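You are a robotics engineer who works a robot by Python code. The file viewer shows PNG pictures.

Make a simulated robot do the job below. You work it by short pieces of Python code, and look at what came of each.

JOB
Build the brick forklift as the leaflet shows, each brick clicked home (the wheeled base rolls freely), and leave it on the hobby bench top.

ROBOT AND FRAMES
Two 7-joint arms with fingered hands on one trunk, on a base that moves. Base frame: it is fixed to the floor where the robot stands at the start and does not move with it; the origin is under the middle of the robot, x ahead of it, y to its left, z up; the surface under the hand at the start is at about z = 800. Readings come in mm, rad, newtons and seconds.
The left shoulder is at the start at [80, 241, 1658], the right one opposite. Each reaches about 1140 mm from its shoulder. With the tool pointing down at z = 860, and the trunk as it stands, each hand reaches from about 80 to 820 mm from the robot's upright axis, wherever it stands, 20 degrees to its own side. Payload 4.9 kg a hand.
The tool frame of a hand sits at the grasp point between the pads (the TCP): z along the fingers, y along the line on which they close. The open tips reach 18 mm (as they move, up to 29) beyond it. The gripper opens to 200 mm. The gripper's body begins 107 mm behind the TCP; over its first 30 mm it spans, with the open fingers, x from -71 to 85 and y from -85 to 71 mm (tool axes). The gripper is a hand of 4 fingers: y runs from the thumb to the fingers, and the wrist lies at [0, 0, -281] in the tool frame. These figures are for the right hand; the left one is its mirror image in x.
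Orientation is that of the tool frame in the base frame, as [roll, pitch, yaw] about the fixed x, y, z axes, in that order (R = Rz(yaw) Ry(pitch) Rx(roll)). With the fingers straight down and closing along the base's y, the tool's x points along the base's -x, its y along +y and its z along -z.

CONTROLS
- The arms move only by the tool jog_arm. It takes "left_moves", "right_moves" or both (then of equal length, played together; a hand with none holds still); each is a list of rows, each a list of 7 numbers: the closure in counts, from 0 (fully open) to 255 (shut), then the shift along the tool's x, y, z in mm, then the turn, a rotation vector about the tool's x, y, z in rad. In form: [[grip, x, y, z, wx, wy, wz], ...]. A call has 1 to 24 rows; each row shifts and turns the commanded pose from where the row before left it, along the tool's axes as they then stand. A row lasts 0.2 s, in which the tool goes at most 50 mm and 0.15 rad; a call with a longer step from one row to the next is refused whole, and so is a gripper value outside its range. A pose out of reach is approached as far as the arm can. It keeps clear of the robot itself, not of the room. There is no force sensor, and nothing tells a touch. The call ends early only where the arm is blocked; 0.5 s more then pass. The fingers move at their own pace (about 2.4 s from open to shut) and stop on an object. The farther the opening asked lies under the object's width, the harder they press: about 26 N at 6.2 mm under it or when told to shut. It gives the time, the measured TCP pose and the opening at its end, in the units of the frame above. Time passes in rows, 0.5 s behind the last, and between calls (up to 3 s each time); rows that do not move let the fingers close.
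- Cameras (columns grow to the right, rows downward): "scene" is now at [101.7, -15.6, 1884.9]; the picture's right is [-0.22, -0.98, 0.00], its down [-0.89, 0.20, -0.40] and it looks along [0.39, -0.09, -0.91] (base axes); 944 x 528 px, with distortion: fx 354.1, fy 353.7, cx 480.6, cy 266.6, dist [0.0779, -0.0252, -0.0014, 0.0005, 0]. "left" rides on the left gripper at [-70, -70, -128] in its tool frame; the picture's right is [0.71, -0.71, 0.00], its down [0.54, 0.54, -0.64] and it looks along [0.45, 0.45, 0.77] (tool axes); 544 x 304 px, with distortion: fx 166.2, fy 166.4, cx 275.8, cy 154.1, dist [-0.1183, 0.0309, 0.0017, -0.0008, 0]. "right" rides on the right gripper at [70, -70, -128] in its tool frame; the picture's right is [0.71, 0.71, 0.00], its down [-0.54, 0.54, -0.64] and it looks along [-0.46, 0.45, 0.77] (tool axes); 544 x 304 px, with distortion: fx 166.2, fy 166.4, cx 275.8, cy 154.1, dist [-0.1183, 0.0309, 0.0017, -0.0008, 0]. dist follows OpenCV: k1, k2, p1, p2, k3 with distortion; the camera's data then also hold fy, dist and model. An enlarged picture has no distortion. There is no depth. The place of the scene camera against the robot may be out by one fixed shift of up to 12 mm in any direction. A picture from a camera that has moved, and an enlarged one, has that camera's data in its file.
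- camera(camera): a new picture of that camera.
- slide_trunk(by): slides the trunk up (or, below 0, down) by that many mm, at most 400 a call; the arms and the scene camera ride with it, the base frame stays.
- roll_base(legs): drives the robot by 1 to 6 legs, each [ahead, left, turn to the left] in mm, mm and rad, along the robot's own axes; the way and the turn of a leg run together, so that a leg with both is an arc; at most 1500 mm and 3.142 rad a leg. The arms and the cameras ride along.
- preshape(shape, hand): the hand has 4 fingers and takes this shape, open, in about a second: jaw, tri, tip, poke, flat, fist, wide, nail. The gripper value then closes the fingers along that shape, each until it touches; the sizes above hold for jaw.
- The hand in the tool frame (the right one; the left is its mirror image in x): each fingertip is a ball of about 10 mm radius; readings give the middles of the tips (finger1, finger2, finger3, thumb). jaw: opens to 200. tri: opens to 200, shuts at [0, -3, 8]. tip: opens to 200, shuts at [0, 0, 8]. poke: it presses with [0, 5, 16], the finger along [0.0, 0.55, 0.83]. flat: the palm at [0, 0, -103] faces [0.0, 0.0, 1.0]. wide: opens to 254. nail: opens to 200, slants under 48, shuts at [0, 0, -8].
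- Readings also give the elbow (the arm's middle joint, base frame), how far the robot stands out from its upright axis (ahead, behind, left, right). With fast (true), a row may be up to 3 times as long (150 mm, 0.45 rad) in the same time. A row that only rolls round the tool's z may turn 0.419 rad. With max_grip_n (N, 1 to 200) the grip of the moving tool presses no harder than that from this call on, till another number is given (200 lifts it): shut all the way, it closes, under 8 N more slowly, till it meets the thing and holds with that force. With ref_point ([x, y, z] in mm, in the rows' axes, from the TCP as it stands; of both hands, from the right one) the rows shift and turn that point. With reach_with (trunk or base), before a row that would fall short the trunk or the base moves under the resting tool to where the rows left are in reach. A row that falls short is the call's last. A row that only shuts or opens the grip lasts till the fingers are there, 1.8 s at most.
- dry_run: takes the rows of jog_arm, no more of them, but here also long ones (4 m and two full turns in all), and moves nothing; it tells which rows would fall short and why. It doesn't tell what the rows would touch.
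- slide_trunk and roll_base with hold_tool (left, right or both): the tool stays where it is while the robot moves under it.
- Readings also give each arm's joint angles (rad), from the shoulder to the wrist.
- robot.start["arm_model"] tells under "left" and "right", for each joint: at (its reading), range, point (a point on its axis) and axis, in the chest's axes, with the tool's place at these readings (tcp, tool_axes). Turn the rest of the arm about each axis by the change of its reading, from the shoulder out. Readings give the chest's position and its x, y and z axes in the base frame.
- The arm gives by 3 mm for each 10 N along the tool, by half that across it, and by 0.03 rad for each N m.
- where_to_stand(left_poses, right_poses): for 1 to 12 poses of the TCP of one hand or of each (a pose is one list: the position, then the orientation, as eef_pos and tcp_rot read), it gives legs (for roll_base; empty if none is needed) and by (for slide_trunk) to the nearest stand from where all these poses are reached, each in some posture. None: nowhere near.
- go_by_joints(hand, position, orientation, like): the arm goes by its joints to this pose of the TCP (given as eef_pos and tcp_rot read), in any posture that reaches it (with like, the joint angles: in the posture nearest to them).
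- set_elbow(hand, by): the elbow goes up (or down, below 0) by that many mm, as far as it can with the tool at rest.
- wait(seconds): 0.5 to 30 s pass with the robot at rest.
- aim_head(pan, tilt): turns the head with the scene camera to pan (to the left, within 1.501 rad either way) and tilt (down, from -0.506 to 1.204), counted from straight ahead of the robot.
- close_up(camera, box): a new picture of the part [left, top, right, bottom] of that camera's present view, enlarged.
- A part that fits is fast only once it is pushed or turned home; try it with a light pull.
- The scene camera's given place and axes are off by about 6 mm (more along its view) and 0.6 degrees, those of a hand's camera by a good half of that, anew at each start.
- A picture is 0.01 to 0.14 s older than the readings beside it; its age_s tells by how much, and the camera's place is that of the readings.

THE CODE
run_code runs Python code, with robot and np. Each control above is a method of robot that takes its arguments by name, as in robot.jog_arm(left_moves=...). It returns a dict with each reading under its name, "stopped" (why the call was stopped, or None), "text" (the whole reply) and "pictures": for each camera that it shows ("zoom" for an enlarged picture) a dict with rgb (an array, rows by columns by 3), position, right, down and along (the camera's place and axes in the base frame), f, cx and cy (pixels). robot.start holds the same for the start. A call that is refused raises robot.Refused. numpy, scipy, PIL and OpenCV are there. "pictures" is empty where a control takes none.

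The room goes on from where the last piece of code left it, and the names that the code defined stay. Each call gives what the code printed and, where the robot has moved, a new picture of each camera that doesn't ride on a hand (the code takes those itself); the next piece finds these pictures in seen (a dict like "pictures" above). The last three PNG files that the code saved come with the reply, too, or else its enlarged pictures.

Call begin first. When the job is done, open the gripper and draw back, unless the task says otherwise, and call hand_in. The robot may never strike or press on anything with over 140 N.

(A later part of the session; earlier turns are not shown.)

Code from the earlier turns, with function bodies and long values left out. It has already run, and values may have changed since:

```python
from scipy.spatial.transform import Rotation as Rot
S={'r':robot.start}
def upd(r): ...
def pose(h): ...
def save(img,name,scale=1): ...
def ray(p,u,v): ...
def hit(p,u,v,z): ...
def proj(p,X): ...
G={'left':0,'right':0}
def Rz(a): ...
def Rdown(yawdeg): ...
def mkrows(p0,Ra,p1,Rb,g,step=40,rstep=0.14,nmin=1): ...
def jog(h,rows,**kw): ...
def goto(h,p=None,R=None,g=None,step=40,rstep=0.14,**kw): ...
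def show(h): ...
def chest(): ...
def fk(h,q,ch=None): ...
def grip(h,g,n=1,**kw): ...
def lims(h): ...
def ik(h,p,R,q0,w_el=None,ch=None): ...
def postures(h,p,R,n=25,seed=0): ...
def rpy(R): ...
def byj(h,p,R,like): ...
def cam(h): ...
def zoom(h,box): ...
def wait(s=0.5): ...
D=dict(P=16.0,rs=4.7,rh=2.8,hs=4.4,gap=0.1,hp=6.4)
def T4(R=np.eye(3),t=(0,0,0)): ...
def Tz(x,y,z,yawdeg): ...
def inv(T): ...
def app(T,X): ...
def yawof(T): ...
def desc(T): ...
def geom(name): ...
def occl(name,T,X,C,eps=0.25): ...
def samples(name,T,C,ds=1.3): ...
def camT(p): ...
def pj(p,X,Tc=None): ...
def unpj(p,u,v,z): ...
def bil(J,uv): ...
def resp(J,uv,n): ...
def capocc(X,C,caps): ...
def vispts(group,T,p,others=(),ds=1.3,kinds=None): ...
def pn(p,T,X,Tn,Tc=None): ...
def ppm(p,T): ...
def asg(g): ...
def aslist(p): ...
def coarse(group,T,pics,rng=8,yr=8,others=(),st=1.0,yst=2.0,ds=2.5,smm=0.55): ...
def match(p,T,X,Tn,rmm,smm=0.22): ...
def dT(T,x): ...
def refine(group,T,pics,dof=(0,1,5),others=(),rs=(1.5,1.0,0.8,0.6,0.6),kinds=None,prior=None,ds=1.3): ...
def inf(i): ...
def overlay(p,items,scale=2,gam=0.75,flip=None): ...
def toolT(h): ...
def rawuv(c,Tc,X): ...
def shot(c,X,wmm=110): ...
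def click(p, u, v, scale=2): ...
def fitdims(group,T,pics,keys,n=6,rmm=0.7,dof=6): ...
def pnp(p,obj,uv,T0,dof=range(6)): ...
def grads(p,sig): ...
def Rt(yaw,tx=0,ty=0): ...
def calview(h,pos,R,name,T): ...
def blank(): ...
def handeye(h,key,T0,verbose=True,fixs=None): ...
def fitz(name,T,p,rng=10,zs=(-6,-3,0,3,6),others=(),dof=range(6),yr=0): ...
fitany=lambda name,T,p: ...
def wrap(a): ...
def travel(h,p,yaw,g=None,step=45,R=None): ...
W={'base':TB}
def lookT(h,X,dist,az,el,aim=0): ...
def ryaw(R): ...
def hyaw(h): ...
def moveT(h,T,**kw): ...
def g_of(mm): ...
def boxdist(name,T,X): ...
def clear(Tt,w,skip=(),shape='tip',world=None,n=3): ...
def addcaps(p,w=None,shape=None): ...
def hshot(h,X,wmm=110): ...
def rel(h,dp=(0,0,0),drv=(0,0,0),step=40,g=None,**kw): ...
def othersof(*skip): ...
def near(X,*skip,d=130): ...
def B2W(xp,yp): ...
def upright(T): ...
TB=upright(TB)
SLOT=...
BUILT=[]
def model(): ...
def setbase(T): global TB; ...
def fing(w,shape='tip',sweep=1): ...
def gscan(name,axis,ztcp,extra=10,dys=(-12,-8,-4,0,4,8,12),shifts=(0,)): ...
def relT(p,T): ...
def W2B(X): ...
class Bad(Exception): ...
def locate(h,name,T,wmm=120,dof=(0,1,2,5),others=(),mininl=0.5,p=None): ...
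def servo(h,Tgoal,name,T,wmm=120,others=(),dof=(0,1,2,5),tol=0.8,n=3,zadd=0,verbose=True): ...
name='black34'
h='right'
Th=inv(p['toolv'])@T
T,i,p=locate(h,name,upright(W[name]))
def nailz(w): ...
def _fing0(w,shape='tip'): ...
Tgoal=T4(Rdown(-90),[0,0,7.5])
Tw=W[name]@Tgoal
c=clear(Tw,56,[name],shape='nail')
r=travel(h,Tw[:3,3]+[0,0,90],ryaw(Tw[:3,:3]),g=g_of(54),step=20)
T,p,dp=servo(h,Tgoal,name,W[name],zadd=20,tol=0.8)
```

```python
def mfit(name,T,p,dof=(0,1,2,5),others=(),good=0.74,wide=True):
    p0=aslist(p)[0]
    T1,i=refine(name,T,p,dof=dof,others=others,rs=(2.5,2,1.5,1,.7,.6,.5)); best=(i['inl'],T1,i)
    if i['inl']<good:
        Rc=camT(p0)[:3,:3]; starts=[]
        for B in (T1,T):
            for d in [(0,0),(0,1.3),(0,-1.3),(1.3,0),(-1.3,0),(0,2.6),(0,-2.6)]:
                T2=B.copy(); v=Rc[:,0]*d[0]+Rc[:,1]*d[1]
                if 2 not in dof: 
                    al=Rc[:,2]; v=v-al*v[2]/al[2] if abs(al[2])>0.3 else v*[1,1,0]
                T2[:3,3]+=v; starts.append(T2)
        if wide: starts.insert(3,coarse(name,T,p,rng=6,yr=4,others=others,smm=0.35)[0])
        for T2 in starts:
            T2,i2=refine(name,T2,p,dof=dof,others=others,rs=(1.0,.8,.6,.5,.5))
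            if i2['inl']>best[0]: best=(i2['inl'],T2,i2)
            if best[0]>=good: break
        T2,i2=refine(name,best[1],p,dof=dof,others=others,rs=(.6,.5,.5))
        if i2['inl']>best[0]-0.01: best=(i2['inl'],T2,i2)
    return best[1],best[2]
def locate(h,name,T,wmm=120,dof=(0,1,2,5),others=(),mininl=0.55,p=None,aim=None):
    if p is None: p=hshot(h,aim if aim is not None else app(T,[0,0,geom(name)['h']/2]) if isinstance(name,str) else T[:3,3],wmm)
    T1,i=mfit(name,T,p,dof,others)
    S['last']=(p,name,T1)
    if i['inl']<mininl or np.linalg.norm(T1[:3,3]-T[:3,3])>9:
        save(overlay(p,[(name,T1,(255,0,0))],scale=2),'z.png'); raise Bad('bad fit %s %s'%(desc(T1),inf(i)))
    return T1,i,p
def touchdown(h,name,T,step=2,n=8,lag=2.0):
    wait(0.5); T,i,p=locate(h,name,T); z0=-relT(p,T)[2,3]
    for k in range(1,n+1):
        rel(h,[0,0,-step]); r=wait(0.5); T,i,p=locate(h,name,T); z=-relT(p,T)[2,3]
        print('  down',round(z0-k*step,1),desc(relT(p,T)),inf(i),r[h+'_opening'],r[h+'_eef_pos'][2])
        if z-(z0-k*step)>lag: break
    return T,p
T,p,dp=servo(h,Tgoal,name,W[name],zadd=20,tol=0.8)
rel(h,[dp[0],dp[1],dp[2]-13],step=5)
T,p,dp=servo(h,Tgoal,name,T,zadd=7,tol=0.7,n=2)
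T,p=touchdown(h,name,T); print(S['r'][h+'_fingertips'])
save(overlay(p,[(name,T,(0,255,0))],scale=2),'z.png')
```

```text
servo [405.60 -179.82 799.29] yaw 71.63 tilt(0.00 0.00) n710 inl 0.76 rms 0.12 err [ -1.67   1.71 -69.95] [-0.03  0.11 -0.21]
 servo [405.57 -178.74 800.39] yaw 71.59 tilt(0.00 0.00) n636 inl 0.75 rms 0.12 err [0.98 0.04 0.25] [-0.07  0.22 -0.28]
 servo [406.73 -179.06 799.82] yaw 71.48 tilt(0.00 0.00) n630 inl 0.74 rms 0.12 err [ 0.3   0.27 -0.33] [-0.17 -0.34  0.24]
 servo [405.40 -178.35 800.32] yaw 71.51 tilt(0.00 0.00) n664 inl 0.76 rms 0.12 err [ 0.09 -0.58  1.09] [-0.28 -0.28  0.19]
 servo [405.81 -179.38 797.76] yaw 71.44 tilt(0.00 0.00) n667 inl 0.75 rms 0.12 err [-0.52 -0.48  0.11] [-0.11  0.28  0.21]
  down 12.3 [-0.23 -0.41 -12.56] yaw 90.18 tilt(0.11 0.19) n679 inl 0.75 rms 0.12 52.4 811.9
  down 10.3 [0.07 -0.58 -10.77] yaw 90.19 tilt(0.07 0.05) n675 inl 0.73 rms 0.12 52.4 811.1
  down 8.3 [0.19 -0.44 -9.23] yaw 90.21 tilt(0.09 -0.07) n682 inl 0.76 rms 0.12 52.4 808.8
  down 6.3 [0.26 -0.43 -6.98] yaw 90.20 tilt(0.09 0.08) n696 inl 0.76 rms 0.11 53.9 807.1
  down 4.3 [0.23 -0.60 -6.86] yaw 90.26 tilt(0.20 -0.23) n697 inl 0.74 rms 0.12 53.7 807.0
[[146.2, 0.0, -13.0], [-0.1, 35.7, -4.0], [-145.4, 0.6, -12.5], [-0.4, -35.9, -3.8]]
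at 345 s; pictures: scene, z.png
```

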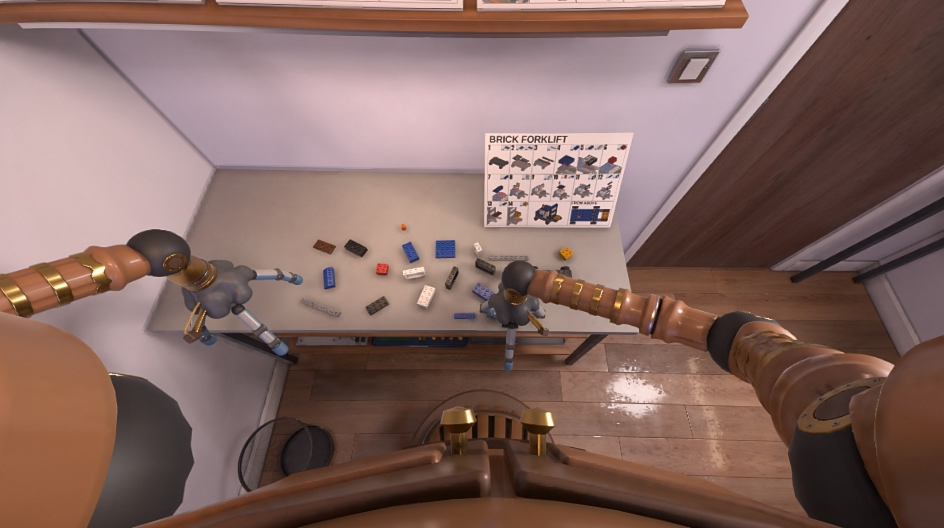

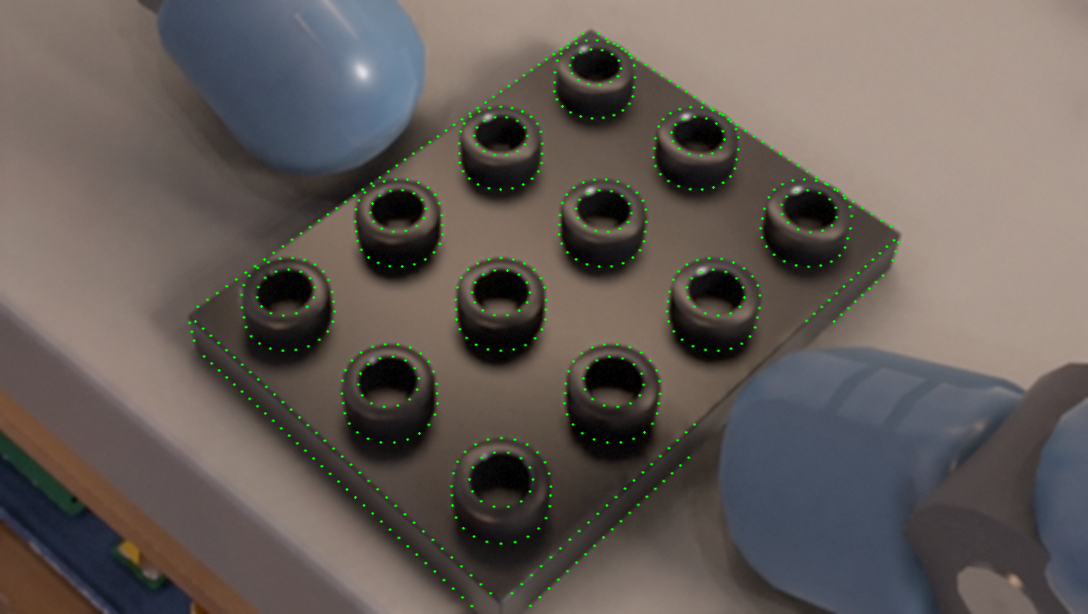

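```python
G[h]=255
r=jog(h,[[255,0,0,1.5,0,0,0]]*2+[[255,0,0,0,0,0,0]]*2,max_grip_n=5); r=wait(1); show(h); print(r[h+'_fingertips'])
T,i,p=locate(h,name,T,dof=range(6)); print(desc(relT(p,T)),inf(i)); Th=inv(p['toolv'])@T
rel(h,[0,0,8],step=8); wait()
T,i,p=locate(h,name,toolT(h)@Th,dof=range(6)); print(desc(relT(p,T)),inf(i),desc(T)); show(h); print(S['r'][h+'_fingertips'])
save(overlay(p,[(name,T,(0,255,0))],scale=2),'z.png')
```

```text
right [405.7, -179.2, 803.8] [-3.14, 0.012, 2.824] open 41.3 t 347.6
[[121.1, -0.1, 4.4], [-1.1, 29.1, -8.2], [-130.2, -0.2, -2.3], [-0.1, -31.6, -8.1]]
[-0.20 -1.63 -3.88] yaw 90.10 tilt(0.86 -0.12) n628 inl 0.73 rms 0.12
[-0.03 -0.93 -5.35] yaw 89.83 tilt(0.83 3.22) n632 inl 0.78 rms 0.12 [405.44 -178.98 804.71] yaw 71.62 tilt(1.53 3.17)
right [404.5, -180.1, 808.7] [-3.137, 0.008, 2.822] open 39.5 t 348.7
[[121.1, -0.1, 4.4], [0.1, 28.7, -7.0], [-125.4, 0.2, 2.9], [0.5, -31.4, -7.9]]
at 349 s; pictures: scene, z.png
```

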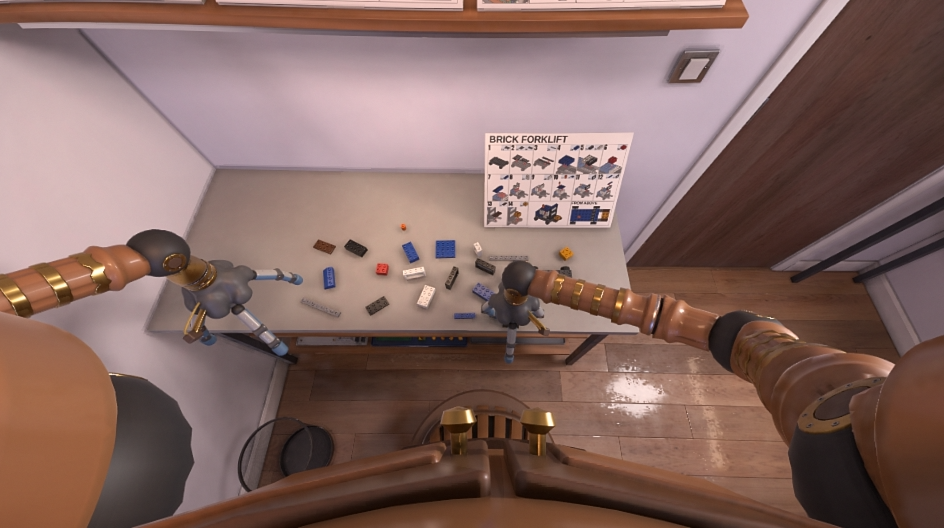

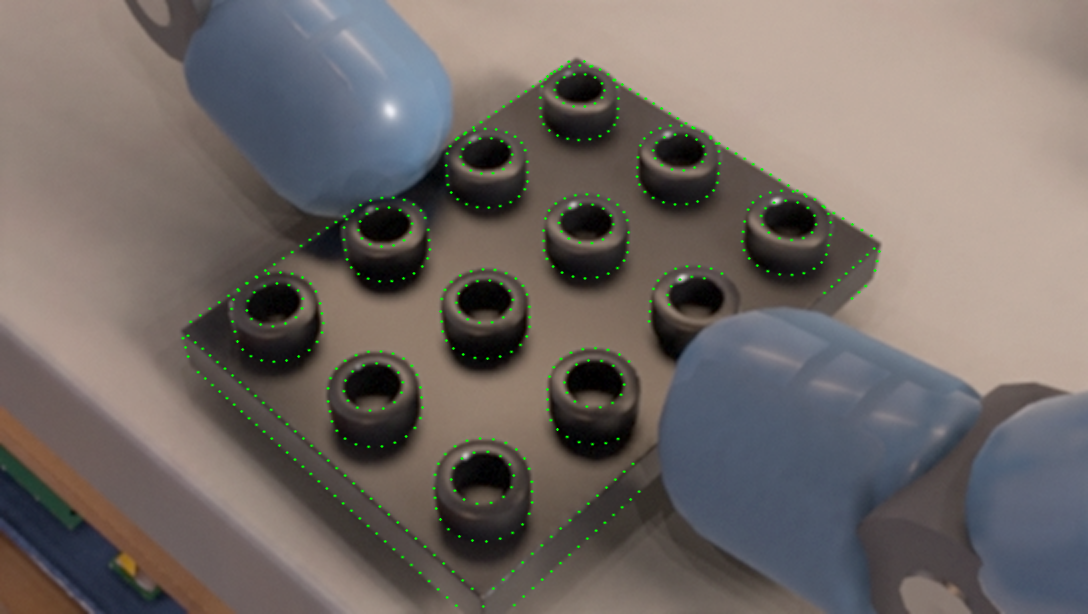

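```python
for k in range(3):
    wait(2); T,i,p=locate(h,name,T,dof=range(6)); print(desc(relT(p,T)),inf(i),S['r'][h+'_opening'],S['r'][h+'_fingertips'][1::2])
D0=dict(D); T=fitdims(name,T,[p],['rs','rh','hs','gap'],n=3,rmm=0.5); D.update(D0)
save(overlay(p,[],scale=2),'z.png')
```

```text
[0.02 -1.65 -5.67] yaw 89.75 tilt(0.72 1.37) n602 inl 0.78 rms 0.12 39.1 [[0.1, 28.7, -7.0], [-0.6, -31.6, -7.9]]
[-0.02 -1.66 -5.63] yaw 89.78 tilt(0.77 1.36) n612 inl 0.78 rms 0.12 39.1 [[0.1, 28.7, -7.0], [-0.6, -31.6, -7.9]]
[-0.02 -1.65 -5.64] yaw 89.77 tilt(0.78 1.34) n612 inl 0.76 rms 0.12 39.1 [[0.1, 28.7, -7.0], [-0.6, -31.6, -7.9]]
[405.12 -179.60 804.45] yaw 71.58 tilt(0.85 1.43) n610 inl 0.77 rms 0.12 {'P': 16.0, 'rs': np.float64(4.85), 'rh': np.float64(2.9), 'hs': np.float64(4.0), 'gap': np.float64(0.25), 'hp': 6.4} 0.524
[405.10 -179.59 804.50] yaw 71.59 tilt(0.88 1.40) n611 inl 0.79 rms 0.12 {'P': 16.0, 'rs': np.float64(4.85), 'rh': np.float64(2.9), 'hs': np.float64(4.0), 'gap': np.float64(0.2), 'hp': 6.4} 0.523
[405.18 -179.56 804.39] yaw 71.58 tilt(0.86 1.42) n610 inl 0.79 rms 0.12 {'P': 16.0, 'rs': np.float64(4.85), 'rh': np.float64(2.9), 'hs': np.float64(4.0), 'gap': np.float64(0.25), 'hp': 6.4} 0.522
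at 355 s; pictures: scene, z.png
```

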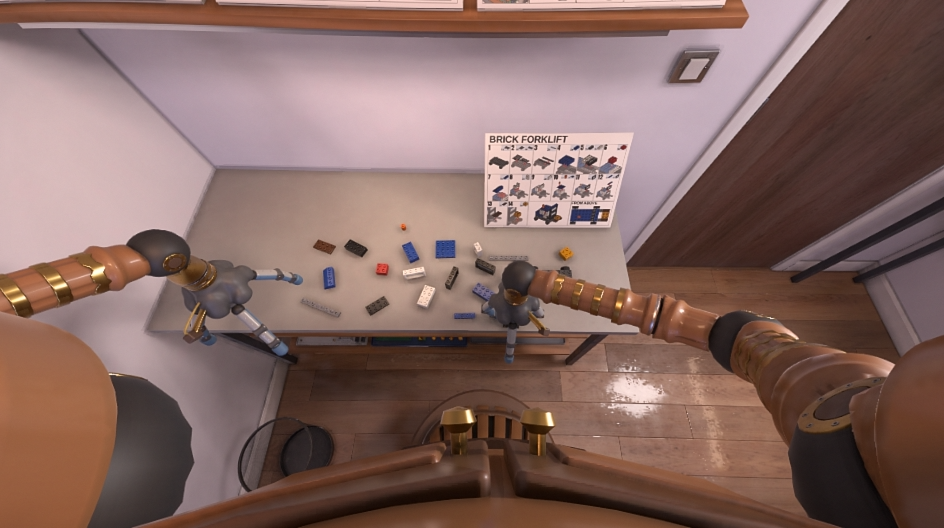

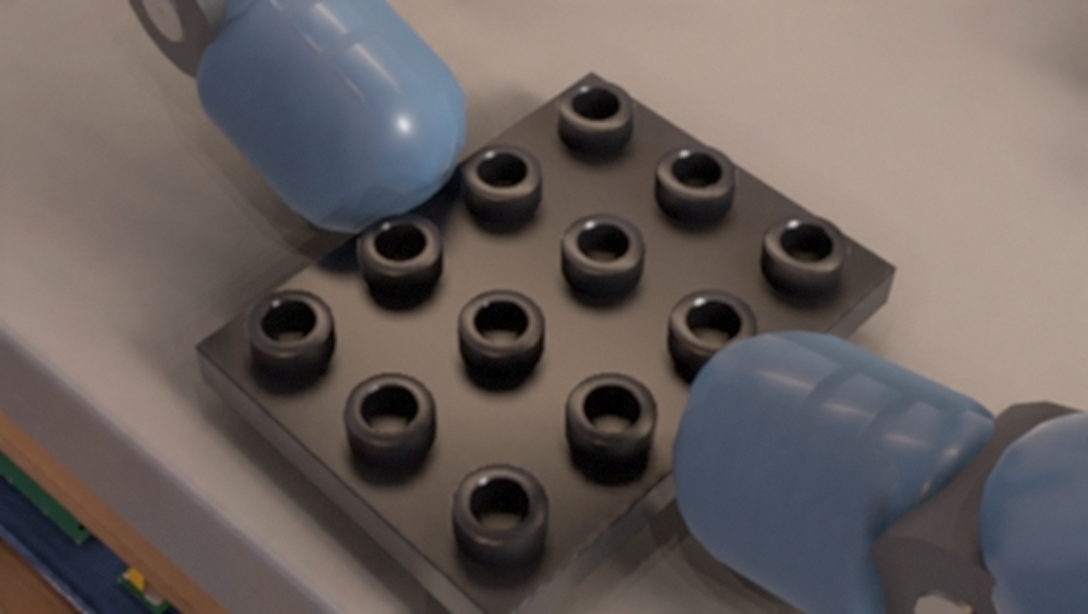

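```python
src=r'''
HELD={}
def slotT(name,flip=0): return T4(Rz(np.radians(flip)),SLOT[name])
def samepose(ps):
    for q in ps[1:]:
        for k in('position','right','down','along','toolv','caps'): q[k]=ps[0][k]
    return ps
def both(h,name,flip,wpart=110,wbase=190,pdof=range(6),bdof=range(6),mp=0.5,mb=0.45,aimb=None):
    """measure the held part and the model; gives the part's pose in its slot frame"""
    wait(0.5); Tp=toolT(h)@HELD[h]
    p1=hshot(h,app(Tp,[0,0,geom(name)['h']/2]),wpart)
    aim=(app(TB,SLOT[name])+app(TB,[0,0,SLOT[name][2]]))/2 if aimb is None else app(TB,aimb)
    p2=hshot(h,aim,wbase); samepose([p1,p2]); Tp=p1['toolv']@HELD[h]
    Tp,ip=mfit(name,Tp,p1,pdof,others=[(k,W[k]) for k,_ in model()],good=0.7)
    Tb,ib=mfit(model(),TB,[p1,p2],bdof,others=[(name,Tp)],good=0.62,wide=False)
    S['both']=(p1,p2,Tp,Tb,name)
    if ip['inl']<mp or ib['inl']<mb:
        showboth(); raise Bad('bad fit part %s base %s'%(inf(ip),inf(ib)))
    HELD[h]=inv(p1['toolv'])@Tp; setbase(upright(Tb))
    E=inv(Tb@T4(t=SLOT[name]))@Tp@T4(Rz(np.radians(-flip)))
    print('  in slot',desc(E),'| part',inf(ip),'| base',inf(ib),desc(Tb),'| held z %.2f'%relT(p1,Tp)[2,3],'open',S['r'][h+'_opening'])
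    return E,Tp,Tb,p1
def showboth(scale=1):
    p1,p2,Tp,Tb,name=S['both']; it=[(name,Tp,(0,255,0)),(model(),Tb,(255,255,0))]
    save(np.hstack([overlay(q,it,scale=scale) for q in(p1,p2)]),'z.png')
def corr(h,name,flip,Tp,Tb,p1,dz,step=8,level=True,off=(0,0)):
    Tg=Tb@T4(t=np.array(SLOT[name])+[off[0],off[1],dz])@T4(Rz(np.radians(flip)))
    if not level: Tg=T4(Rz(np.radians(wrap(yawof(Tg)-yawof(Tp))))@Tp[:3,:3],Tg[:3,3])
    Tt=Tg@inv(Tp)@p1['toolv']
    dp=Tt[:3,3]-p1['toolv'][:3,3]; drv=Rot.from_matrix(Tt[:3,:3]@p1['toolv'][:3,:3].T).as_rotvec()
    return rel(h,dp,drv,step=step)
def align(h,name,flip,dz,tol=0.35,atol=0.5,ttol=1.0,n=6,level=True,off=(0,0),ztol=1.0,**kw):
    for k in range(n+1):
        E,Tp,Tb,p1=both(h,name,flip,**kw)
        tilt=np.degrees(np.hypot(E[0,2],E[1,2]))
        if (np.abs(E[:2,3]-off).max()<tol and abs(E[2,3]-dz)<ztol and abs(yawof(E))<atol and (tilt<ttol or not level)) or k==n: break
        corr(h,name,flip,Tp,Tb,p1,dz,level=level,off=off)
    return E,Tp,Tb,p1
'''
open('place.py','w').write(src); exec(src)
T,i,p=locate(h,name,T,dof=range(6)); HELD[h]=inv(p['toolv'])@T
rel(h,[0,0,10],step=5); rel(h,B2W(25,0)+[0,0,15],step=5); rel(h,[0,0,45],step=8)
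Tt=TB@slotT(name)@T4(t=[0,0,40])@inv(HELD[h]); print(desc(Tt),clear(T4(Tt[:3,:3],Tt[:3,3]-[0,0,40]),40,[name,'base'],shape='nail'))
goto(h,Tt[:3,3],Tt[:3,:3],step=12)
E,Tp,Tb,p1=both(h,name,0); showboth()
```

```text
[477.27 -364.80 877.42] yaw 166.40 tilt(1.02 1.16) [(17.4, 'yellow'), (27.2, 'wwinB'), (56.6, 'leaflet')]
  in slot [0.00 -1.23 39.73] yaw -0.66 tilt(1.25 0.29) | part n622 inl 0.80 rms 0.12 | base n1284 inl 0.74 rms 0.15 [485.73 -326.75 831.54] yaw 76.14 tilt(0.03 -0.13) | held z -5.23 open 39.6
at 363 s; pictures: scene, z.png
```

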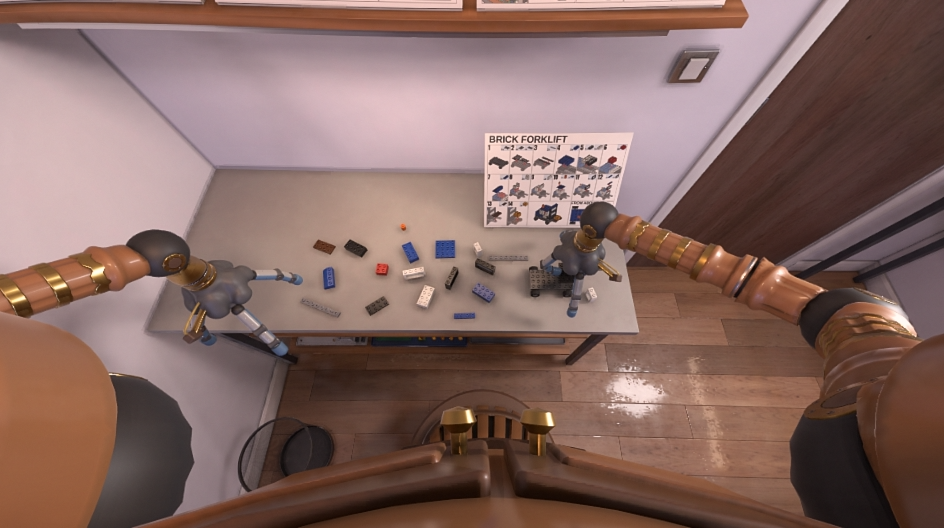

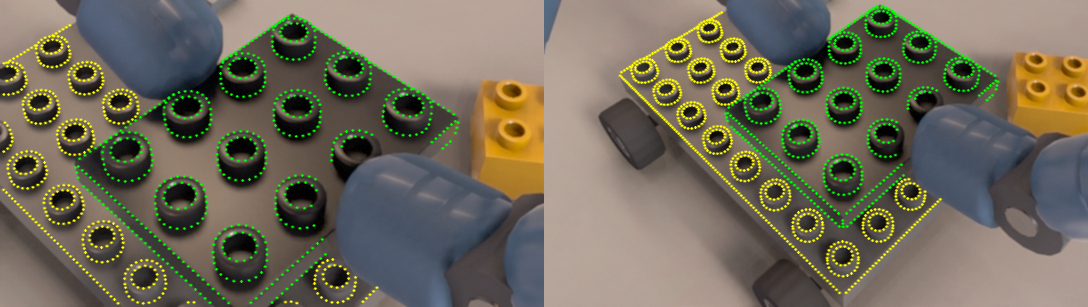

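```python
corr(h,name,0,Tp,Tb,p1,12)
E,Tp,Tb,p1=align(h,name,0,12,tol=1.0,atol=1,ttol=1.5,n=2)
E,Tp,Tb,p1=align(h,name,0,6,n=6); showboth()
```

```text
in slot [1.32 0.47 11.42] yaw -0.11 tilt(-0.19 0.24) | part n618 inl 0.81 rms 0.12 | base n834 inl 0.71 rms 0.14 [486.15 -327.52 831.79] yaw 76.25 tilt(0.30 -0.23) | held z -5.24 open 39.6
  in slot [-0.30 -0.78 12.34] yaw 0.18 tilt(-0.21 -0.22) | part n619 inl 0.81 rms 0.12 | base n875 inl 0.68 rms 0.15 [486.25 -326.75 833.07] yaw 76.12 tilt(-0.06 -0.10) | held z -5.16 open 39.6
  in slot [-0.86 -0.86 11.61] yaw 0.24 tilt(-2.32 0.04) | part n597 inl 0.78 rms 0.12 | base n885 inl 0.68 rms 0.15 [486.02 -326.93 833.26] yaw 76.10 tilt(0.21 -0.01) | held z -5.47 open 38.8
  in slot [0.33 0.75 6.59] yaw 0.25 tilt(0.18 0.07) | part n601 inl 0.79 rms 0.12 | base n820 inl 0.73 rms 0.14 [487.02 -327.34 831.95] yaw 76.10 tilt(0.32 -0.05) | held z -5.35 open 38.8
  in slot [0.30 -0.26 5.42] yaw -0.12 tilt(-0.05 -0.06) | part n601 inl 0.80 rms 0.12 | base n835 inl 0.72 rms 0.14 [486.06 -327.32 831.19] yaw 76.02 tilt(0.34 0.07) | held z -5.36 open 38.8
at 368 s; pictures: scene, z.png
```

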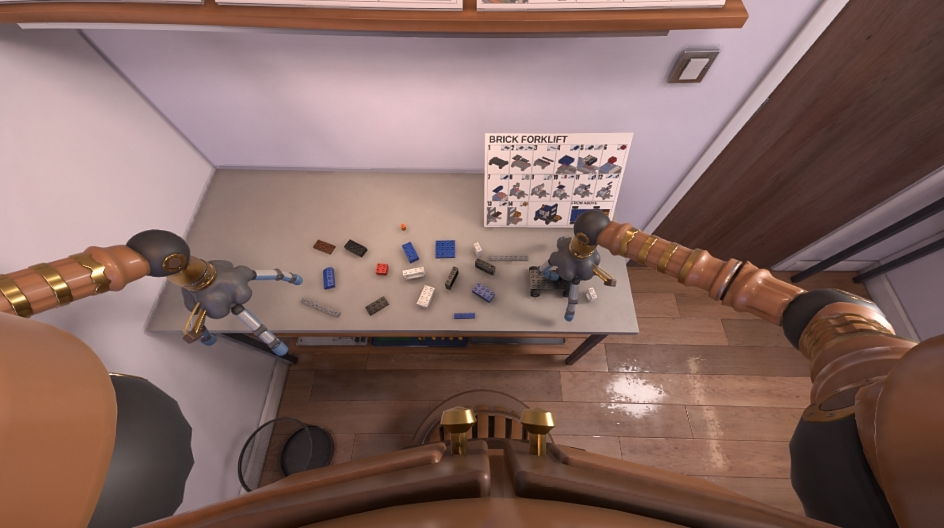

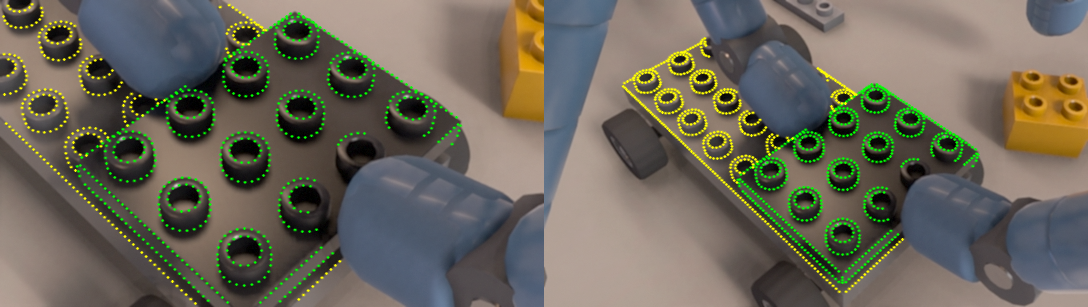

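```python
for k in range(4):
    rel(h,[0,0,-1.5]); E,Tp,Tb,p1=both(h,name,0); print('     ',S['r'][h+'_eef_pos'],S['r'][h+'_fingertips'][1::2])
showboth()
```

```text
in slot [-0.44 -0.29 4.32] yaw -0.12 tilt(-0.11 0.10) | part n601 inl 0.78 rms 0.12 | base n842 inl 0.73 rms 0.14 [486.91 -327.94 831.68] yaw 76.06 tilt(0.46 0.07) | held z -5.42 open 38.8
      [476.8, -366.6, 843.2] [[0.5, 28.0, -7.9], [0.6, -32.0, -6.3]]
  in slot [-0.52 -0.30 3.47] yaw -0.13 tilt(-0.62 0.44) | part n604 inl 0.79 rms 0.12 | base n841 inl 0.73 rms 0.14 [487.21 -327.82 831.71] yaw 76.05 tilt(0.55 0.11) | held z -5.25 open 39.1
      [477.3, -366.2, 841.9] [[0.5, 28.0, -7.9], [0.6, -32.0, -6.3]]
  in slot [0.17 -0.15 3.26] yaw 0.06 tilt(-0.22 0.24) | part n604 inl 0.77 rms 0.12 | base n844 inl 0.74 rms 0.14 [487.19 -328.54 831.44] yaw 76.01 tilt(0.44 0.01) | held z -5.37 open 39.2
      [477.3, -366.3, 841.4] [[0.5, 28.0, -7.9], [0.6, -32.0, -6.3]]
  in slot [0.31 -0.26 2.92] yaw 0.10 tilt(0.09 0.28) | part n628 inl 0.78 rms 0.12 | base n830 inl 0.72 rms 0.14 [486.82 -328.55 831.92] yaw 76.09 tilt(0.45 0.13) | held z -4.57 open 40.6
      [476.8, -365.7, 840.0] [[0.4, 29.4, -7.9], [0.2, -30.7, -7.3]]
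at 372 s; pictures: scene, z.png
```

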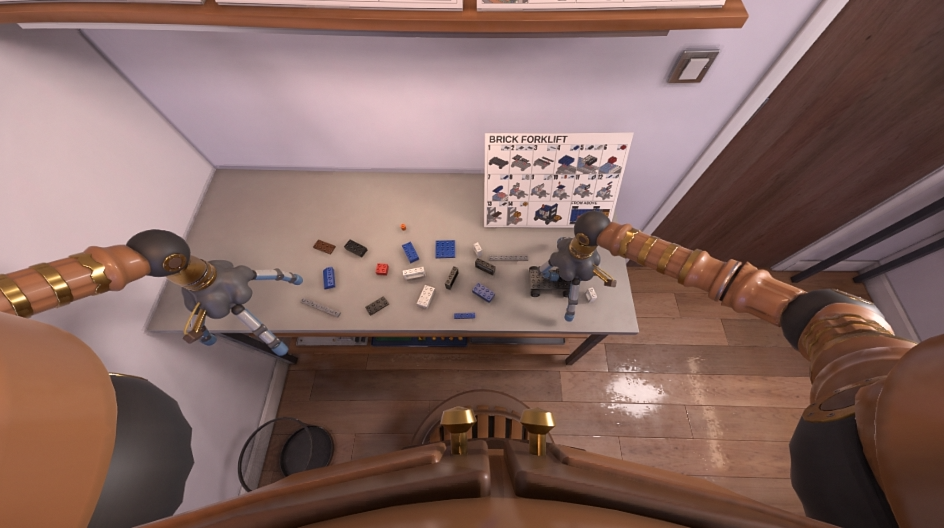

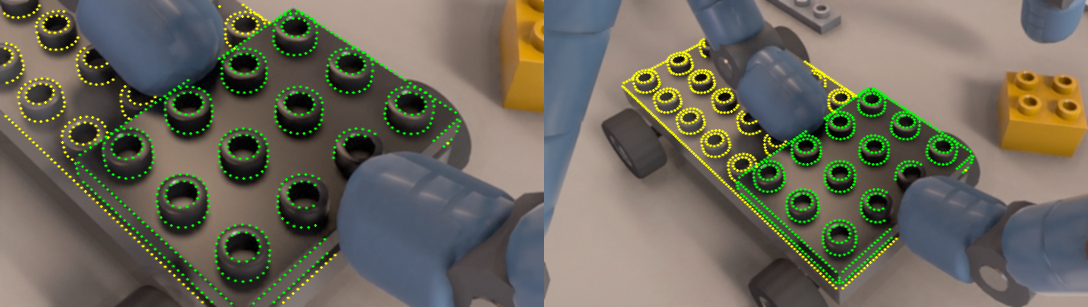

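```python
rel(h,[0,0,1.0]); grip(h,g_of(49),3); wait(0.7); show(h)
rel(h,[0,0,25],step=5)
def check(h,name,flip=0,wpart=110,wbase=190,E0=None,aimb=None,pdof=range(6),mp=0.5):
    """pose of a part that lies in (or near) its slot"""
    HELD[h]=inv(toolT(h))@TB@T4(t=SLOT[name])@(T4(t=[0,0,1.5]) if E0 is None else E0)@T4(Rz(np.radians(flip)))
    return both(h,name,flip,wpart,wbase,aimb=aimb,pdof=pdof,mp=mp)
E,Tp,Tb,p1=check(h,name,E0=T4(t=[0,0,3])); showboth()
```

```text
right [476.3, -365.1, 839.5] [3.136, 0.007, 2.901] open 49.4 t 375.0
  in slot [0.26 -0.21 2.85] yaw 0.05 tilt(0.30 0.20) | part n581 inl 0.81 rms 0.12 | base n1065 inl 0.75 rms 0.14 [486.14 -327.79 831.62] yaw 76.15 tilt(0.36 0.11) | held z -29.29 open 49.4
at 377 s; pictures: scene, z.png
```

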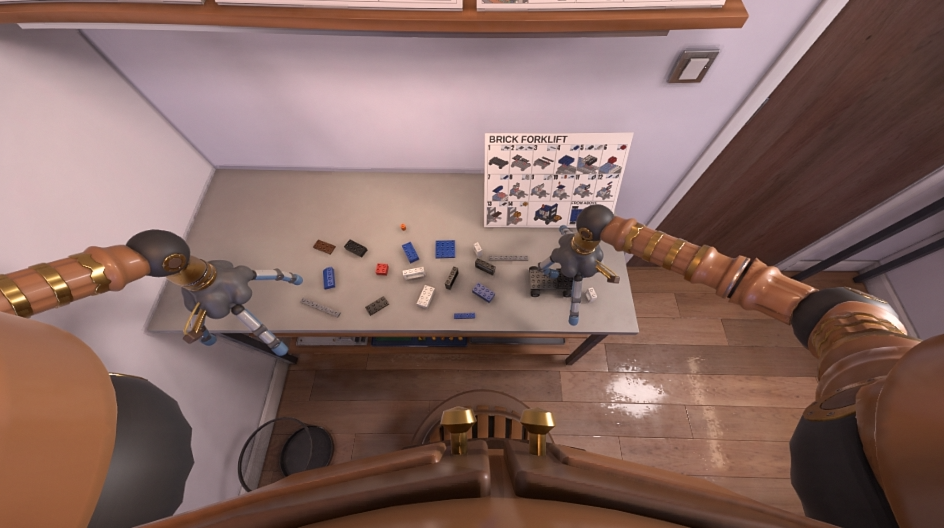

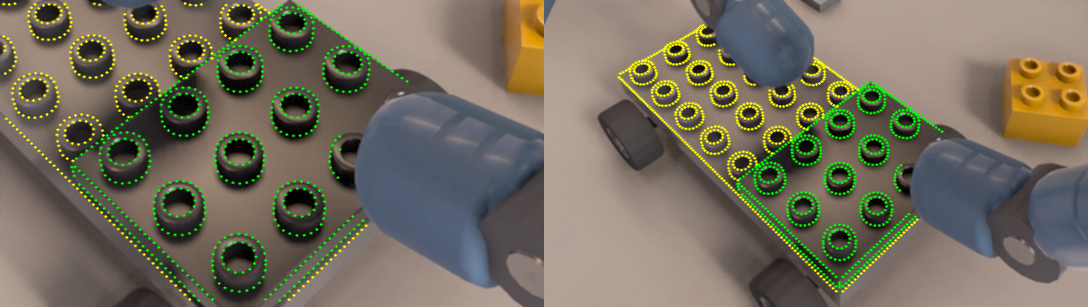

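```python
rel(h,[0,0,40],step=15); upd(robot.preshape(shape='tip',hand=h)); G[h]=0
grip(h,255,2,max_grip_n=200); r=wait(1.5); print(r[h+'_fingertips'])
def tool_in_model(p,Tb): return inv(Tb)@p['toolv']
def over(h,X,yaw_rel,tol=0.8,n=3,name=None,aimb=None,E0=None,flip=0):
    """bring the TCP to X in the model frame"""
    for k in range(n+1):
        E,Tp,Tb,p1=check(h,name,flip,E0=E0,aimb=aimb); E0=E
        Tt=upright(Tb)@T4(Rdown(yaw_rel),X); dp=Tt[:3,3]-p1['toolv'][:3,3]; drv=Rot.from_matrix(Tt[:3,:3]@p1['toolv'][:3,:3].T).as_rotvec()
        if np.abs(dp).max()<tol or k==n: break
        rel(h,dp,drv,step=10)
    return E,Tp,Tb,p1,dp
E,Tp,Tb,p1,dp=over(h,[-38,0,38],-90,name=name,E0=E); print(dp)
z0=tool_in_model(p1,Tb)[2,3]
for k in range(1,11):
    rel(h,[0,0,-2]); E,Tp,Tb,p1=check(h,name,E0=E); z=tool_in_model(p1,Tb)[2,3]
    print('      cmd %.1f tool %.1f lag %.1f'%(z0-2*k,z,z-z0+2*k),tool_in_model(p1,Tb)[:2,3],S['r'][h+'_fingertips'][1::2])
    if E[2,3]<0.5 or z-z0+2*k>12: break
showboth()
```

```text
[[146.3, -0.1, -13.0], [0.3, 10.9, 9.3], [-145.9, -0.6, -13.2], [0.1, -16.9, 8.0]]
  in slot [0.27 -0.23 2.84] yaw 0.00 tilt(0.29 0.10) | part n527 inl 0.80 rms 0.11 | base n1150 inl 0.79 rms 0.14 [486.48 -327.25 832.23] yaw 76.10 tilt(-0.05 0.03) | held z -69.06 open 0.2
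  in slot [0.30 -0.21 2.82] yaw 0.09 tilt(0.06 0.20) | part n371 inl 0.79 rms 0.12 | base n929 inl 0.78 rms 0.13 [486.86 -327.81 832.20] yaw 76.13 tilt(0.06 0.09) | held z -34.81 open 0.2
[-0.23 -0.71  0.3 ]
  in slot [0.33 -0.22 2.82] yaw 0.15 tilt(-0.11 0.26) | part n363 inl 0.77 rms 0.13 | base n912 inl 0.79 rms 0.13 [485.20 -328.70 832.19] yaw 76.05 tilt(0.20 0.12) | held z -32.75 open 0.2
      cmd 35.6 tool 35.6 lag -0.1 [-37.53   0.11] [[0.1, 5.2, 8.3], [-0.1, -7.4, 7.0]]
  in slot [0.43 -0.29 2.58] yaw 0.22 tilt(-0.36 0.29) | part n366 inl 0.77 rms 0.12 | base n920 inl 0.77 rms 0.14 [486.41 -327.57 833.17] yaw 76.06 tilt(0.23 0.14) | held z -31.11 open 0.2
      cmd 33.6 tool 33.7 lag 0.1 [-37.59   0.05] [[0.1, 5.2, 8.3], [-0.1, -7.4, 7.0]]
  in slot [0.30 -0.22 2.74] yaw 0.06 tilt(0.24 0.13) | part n355 inl 0.75 rms 0.12 | base n917 inl 0.79 rms 0.13 [486.84 -327.78 831.83] yaw 76.09 tilt(0.10 0.15) | held z -28.87 open 0.2
      cmd 31.6 tool 31.6 lag -0.0 [-37.2    0.14] [[0.1, 5.2, 8.3], [-0.1, -7.4, 7.0]]
  in slot [0.34 -0.24 2.57] yaw 0.10 tilt(0.18 0.01) | part n356 inl 0.77 rms 0.12 | base n915 inl 0.78 rms 0.14 [486.46 -328.36 831.89] yaw 75.97 tilt(0.01 0.30) | held z -27.15 open 0.2
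      cmd 29.6 tool 29.7 lag 0.1 [-37.23  -0.  ] [[0.1, 5.2, 8.3], [-0.1, -7.4, 7.0]]
  in slot [0.39 -0.26 2.55] yaw 0.11 tilt(0.09 -0.07) | part n362 inl 0.74 rms 0.12 | base n888 inl 0.79 rms 0.14 [486.21 -328.52 831.11] yaw 75.94 tilt(0.13 0.19) | held z -26.19 open 0.2
      cmd 27.6 tool 28.7 lag 1.1 [-38.06   0.03] [[0.1, 5.2, 8.3], [-0.1, -7.4, 7.0]]
  in slot [0.43 -0.27 2.46] yaw 0.18 tilt(-0.00 -0.11) | part n362 inl 0.75 rms 0.12 | base n887 inl 0.78 rms 0.14 [486.09 -328.72 831.20] yaw 75.91 tilt(0.16 0.26) | held z -25.91 open 0.2
      cmd 25.6 tool 28.4 lag 2.7 [-37.93  -0.06] [[0.1, 5.2, 8.3], [-0.2, -7.1, 7.9]]
  in slot [0.41 -0.27 2.39] yaw 0.15 tilt(0.06 -0.20) | part n361 inl 0.75 rms 0.12 | base n889 inl 0.78 rms 0.14 [486.06 -328.87 831.20] yaw 75.92 tilt(0.16 0.22) | held z -25.81 open 0.2
      cmd 23.6 tool 28.2 lag 4.6 [-37.87  -0.11] [[0.1, 5.2, 8.3], [-0.2, -7.1, 7.9]]
  in slot [0.41 -0.28 2.20] yaw 0.06 tilt(0.27 -0.25) | part n358 inl 0.70 rms 0.12 | base n908 inl 0.80 rms 0.14 [485.97 -327.64 831.39] yaw 76.17 tilt(0.10 0.12) | held z -25.90 open 0.2
      cmd 21.6 tool 28.1 lag 6.5 [-37.84  -0.11] [[0.1, 5.2, 8.3], [0.3, -7.4, 6.5]]
  in slot [0.48 -0.38 1.87] yaw 0.08 tilt(0.13 -0.12) | part n349 inl 0.72 rms 0.12 | base n915 inl 0.77 rms 0.14 [485.91 -327.61 831.61] yaw 76.17 tilt(0.19 0.24) | held z -25.70 open 0.2
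      cmd 19.6 tool 27.6 lag 7.9 [-37.75  -0.19] [[0.1, 5.2, 8.3], [0.3, -7.4, 6.5]]
  in slot [0.50 -0.37 1.69] yaw 0.11 tilt(0.36 -0.31) | part n355 inl 0.71 rms 0.12 | base n918 inl 0.78 rms 0.14 [485.72 -327.63 831.78] yaw 76.06 tilt(0.21 0.31) | held z -25.54 open 0.2
      cmd 17.6 tool 27.2 lag 9.6 [-37.74  -0.35] [[0.1, 5.2, 8.3], [0.3, -7.4, 6.5]]
at 398 s; pictures: scene, z.png
```

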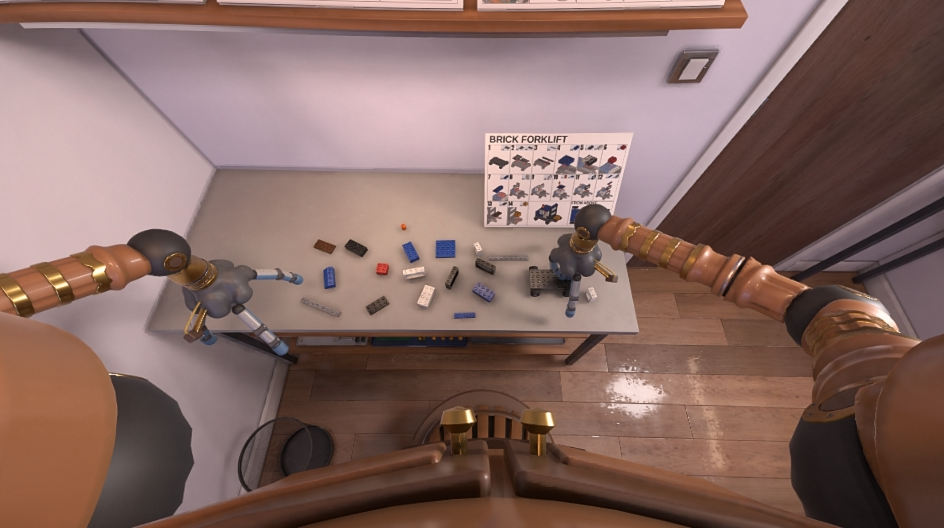

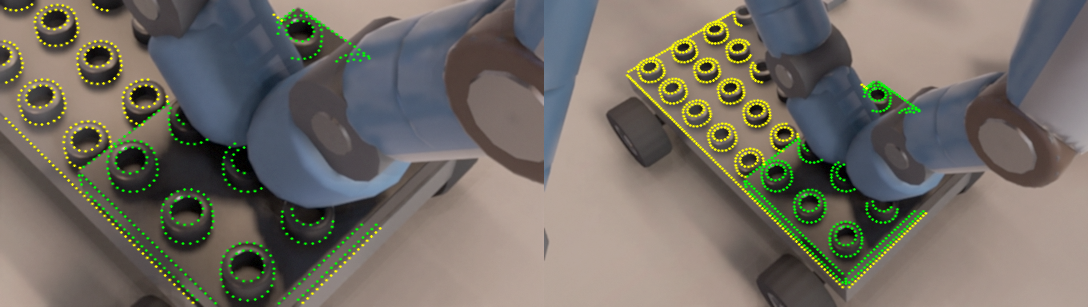

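```python
for k in range(11,18):
    rel(h,[0,0,-2]); E,Tp,Tb,p1=check(h,name,E0=E); z=tool_in_model(p1,Tb)[2,3]
    print('      cmd %.1f tool %.1f lag %.1f'%(z0-2*k,z,z-z0+2*k),tool_in_model(p1,Tb)[:2,3],S['r'][h+'_fingertips'][1::2])
    if E[2,3]<0.1 or z-z0+2*k>19: break
showboth()
```

```text
in slot [0.42 -0.38 0.30] yaw 0.10 tilt(0.98 -0.49) | part n357 inl 0.68 rms 0.13 | base n921 inl 0.77 rms 0.15 [486.93 -327.11 832.23] yaw 76.08 tilt(0.32 0.13) | held z -25.68 open 0.2
      cmd 15.6 tool 26.0 lag 10.3 [-37.79  -0.33] [[0.1, 5.2, 8.3], [0.3, -7.4, 6.5]]
  in slot [-0.32 0.26 0.58] yaw 0.25 tilt(0.56 -0.45) | part n355 inl 0.71 rms 0.12 | base n911 inl 0.75 rms 0.14 [487.46 -326.78 831.53] yaw 76.06 tilt(0.22 0.02) | held z -24.63 open 0.2
      cmd 13.6 tool 25.2 lag 11.6 [-37.95  -0.18] [[0.1, 5.0, 7.4], [0.3, -7.4, 6.5]]
  in slot [-0.02 0.02 -0.16] yaw 0.19 tilt(0.11 0.01) | part n354 inl 0.73 rms 0.12 | base n909 inl 0.77 rms 0.14 [487.51 -326.36 831.77] yaw 76.11 tilt(0.20 0.05) | held z -24.79 open 0.2
      cmd 11.6 tool 24.6 lag 13.0 [-37.8   -0.21] [[0.1, 5.0, 7.4], [0.3, -7.4, 6.5]]
at 402 s; pictures: scene, z.png
```

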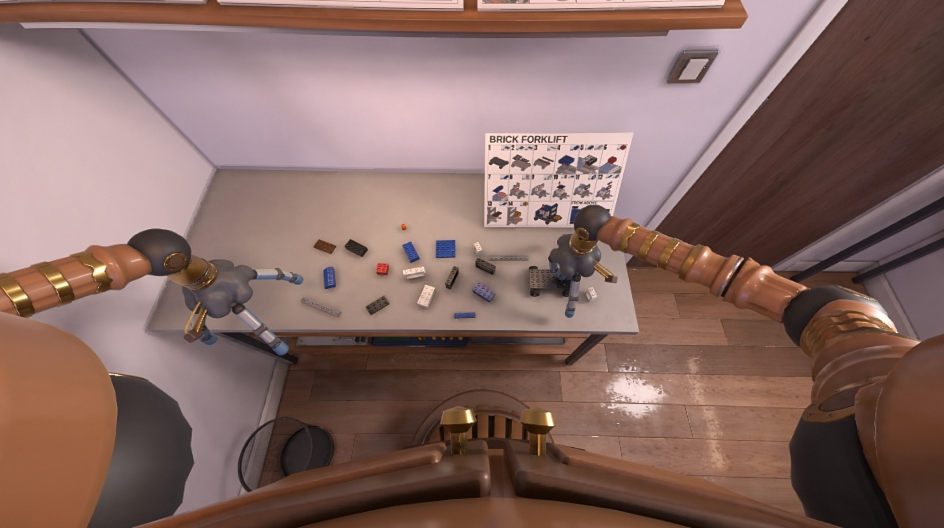

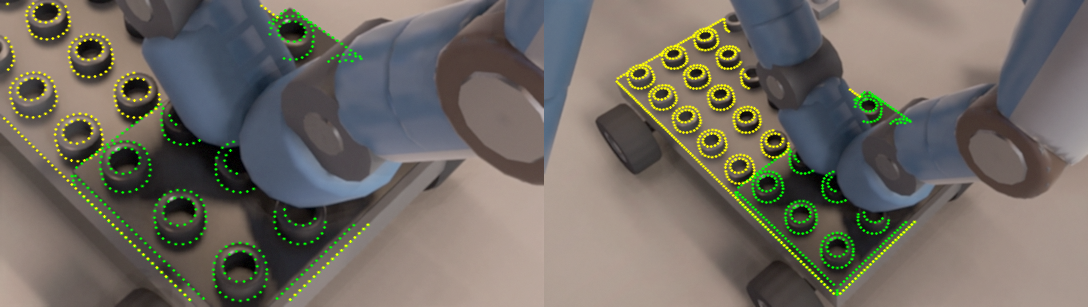

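```python
rel(h,[0,0,-3]); E,Tp,Tb,p1=check(h,name,E0=E); print(tool_in_model(p1,Tb)[:3,3])
rel(h,[0,0,20],step=3); rel(h,[0,0,20],step=10); grip(h,g_of(100),2)
E,Tp,Tb,p1=check(h,name,E0=E); showboth(); 
p=hshot(h,app(TB,[-40,-32,0]),90); save(overlay(p,[],scale=2,gam=0.6),'y.png')
```

```text
in slot [0.15 -0.16 -0.55] yaw 0.08 tilt(-0.11 0.10) | part n322 inl 0.73 rms 0.12 | base n910 inl 0.76 rms 0.14 [487.39 -326.89 831.26] yaw 76.23 tilt(0.23 0.20) | held z -25.04 open 0.2
[-37.73  -0.2   24.5 ]
  in slot [0.08 -0.05 -0.12] yaw 0.09 tilt(0.09 -0.24) | part n689 inl 0.83 rms 0.11 | base n1244 inl 0.75 rms 0.14 [485.48 -328.38 832.34] yaw 76.26 tilt(0.11 0.13) | held z -48.65 open 98.8
at 407 s; pictures: scene, z.png, y.png
```

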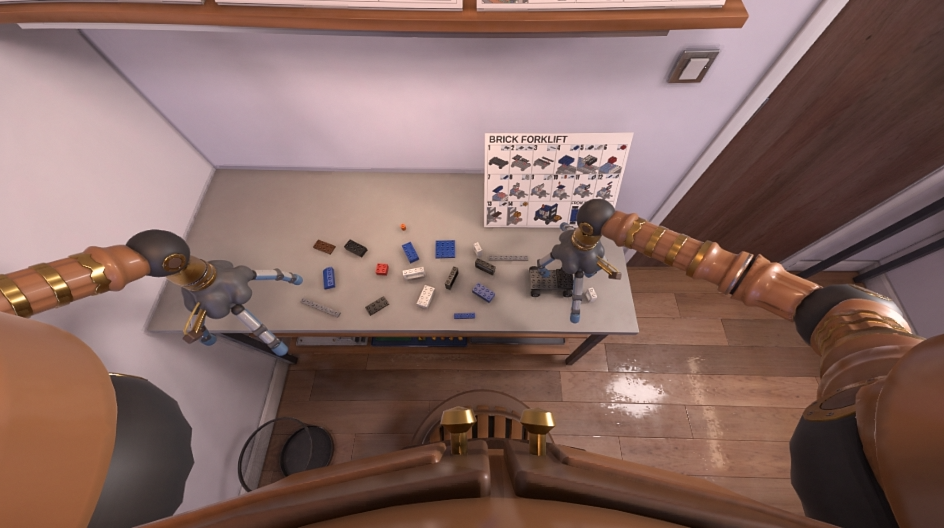

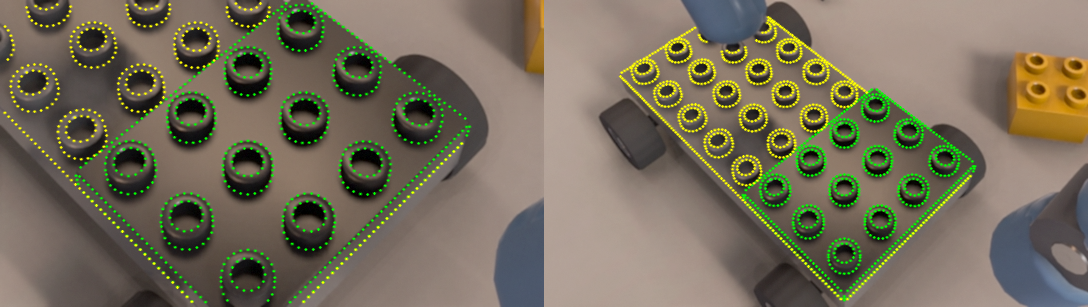

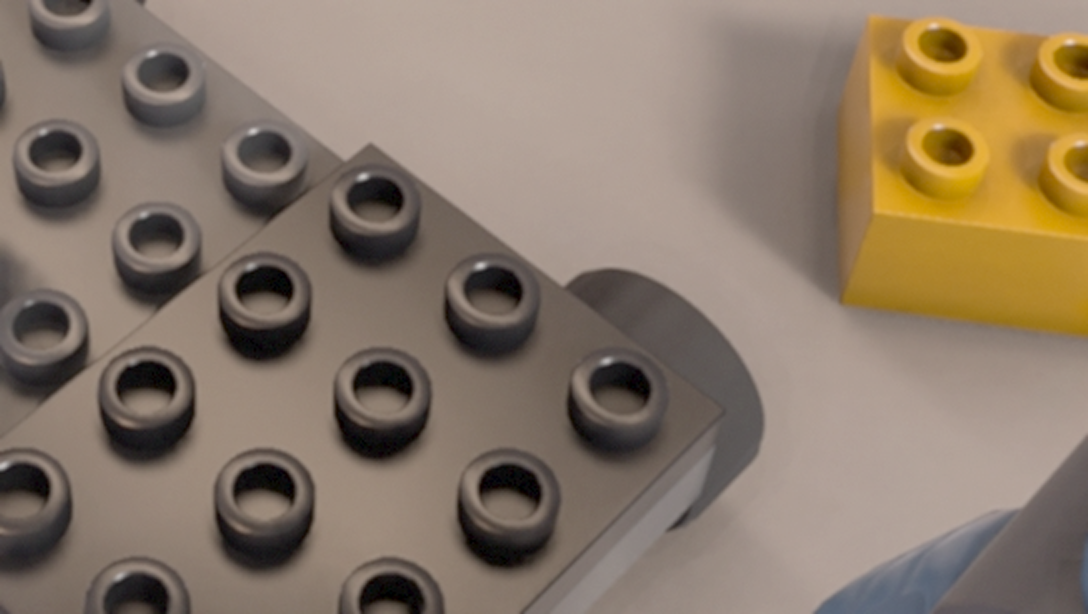

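```python
BUILT.append('black34'); setbase(TB)
PARK={'right':([300,-640,980],-20),'left':([520,480,980],-150)}
def up(h,z=930,step=20):
    dz=z-pose(h)[0][2]
    if dz>2: rel(h,[0,0,dz],step=step)
def park(h):
    up(h,970); travel(h,*PARK[h])
def shape(h,s):
    if S['r'][h+'_shape']!=s:
        assert pose(h)[0][2]>=900
        upd(robot.preshape(shape=s,hand=h)); G[h]=0
def setopen(h,mm):
    grip(h,g_of(mm),2)
    for k in range(6):
        o=S['r'][h+'_opening']; wait(0.5)
        if abs(S['r'][h+'_opening']-o)<0.5 and abs(o-mm)<3: break
def approach(h,name,Tgoal,w,shp,zs=(22,7),minc=3,wmm=120,hover=75):
    Tw=W[name]@Tgoal; c=clear(Tw,w,[name],shape=shp); print('clear',c)
    if c[0][0]<minc: raise Bad('no room')
    up(h,930); shape(h,shp)
    r=travel(h,[*Tw[:2,3],max(Tw[2,3]+hover+30,915)],ryaw(Tw[:3,:3]),g=g_of(w),R=Tw[:3,:3]); print('q',r[h+'_joint angles'])
    if r['stopped']: raise Bad('stopped')
    setopen(h,w)
    oth=near(W[name][:3,3],name); dof=(0,1,2) if name=='orange' else (0,1,2,5)
    p=hshot(h,app(W[name],[0,0,geom(name)['h']/2]),max(wmm,150))
    T,sc=coarse(name,W[name],p,rng=9,yr=0 if name=='orange' else 4,others=oth,smm=0.45); T,i,p=locate(h,name,T,p=p,others=oth,dof=[d for d in dof if d!=2]); W[name]=T; print('seen',desc(T),inf(i))
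    Tw=T@Tgoal; c=clear(Tw,w,[name],shape=shp)
    if c[0][0]<minc-2: raise Bad('no room %s'%c)
    for k,za in enumerate(zs):
        Tw=T@Tgoal; Tw[2,3]+=za; dp=Tw[:3,3]-p['toolv'][:3,3]; drv=Rot.from_matrix(Tw[:3,:3]@p['toolv'][:3,:3].T).as_rotvec()
        rel(h,dp,drv,step=12 if k==0 else 5)
        T,p,dp=servo(h,Tgoal,name,T,wmm=wmm,others=oth,dof=dof,zadd=za,tol=1.2 if k<len(zs)-1 else 0.8,n=2)
    W[name]=T
    return T,p,dp
def liftcheck(h,name,T,wmm=120,dof=range(6)):
    T,i,p=locate(h,name,T,wmm,dof=dof,mininl=0.5); print('shut',desc(relT(p,T)),inf(i),S['r'][h+'_opening'],S['r'][h+'_fingertips']); HELD[h]=inv(p['toolv'])@T
    rel(h,[0,0,8],step=8)
    for k in range(2):
        wait(1); T,i,p=locate(h,name,toolT(h)@HELD[h],wmm,dof=dof,mininl=0.5); HELD[h]=inv(p['toolv'])@T
        print('lifted',desc(relT(p,T)),inf(i),'z %.1f'%T[2,3],S['r'][h+'_opening'])
    save(overlay(p,[(name,T,(0,255,0))],scale=1),'z.png')
    return T,p
park('right')
h='left'; name='black24'
T,p,dp=approach(h,name,T4(Rdown(0),[0,0,5]),42,'nail')
T,p=touchdown(h,name,T)
save(overlay(p,[(name,T,(0,255,0))],scale=1),'z.png')
```

```text
clear [(-2.7, 'wwin4'), (20.7, 'whiteB'), (28.2, 'greyL')]
Traceback (most recent call last):
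  File "code56", line 46, in <module>
    T,p,dp=approach(h,name,T4(Rdown(0),[0,0,5]),42,'nail')
           ~~~~~~~~^^^^^^^^^^^^^^^^^^^^^^^^^^^^^^^^^^^^^^^
  File "code56", line 20, in approach
    if c[0][0]<minc: raise Bad('no room')
                     ^^^^^^^^^^^^^^^^^^^^
Bad: no room
at 411 s; pictures: scene
```

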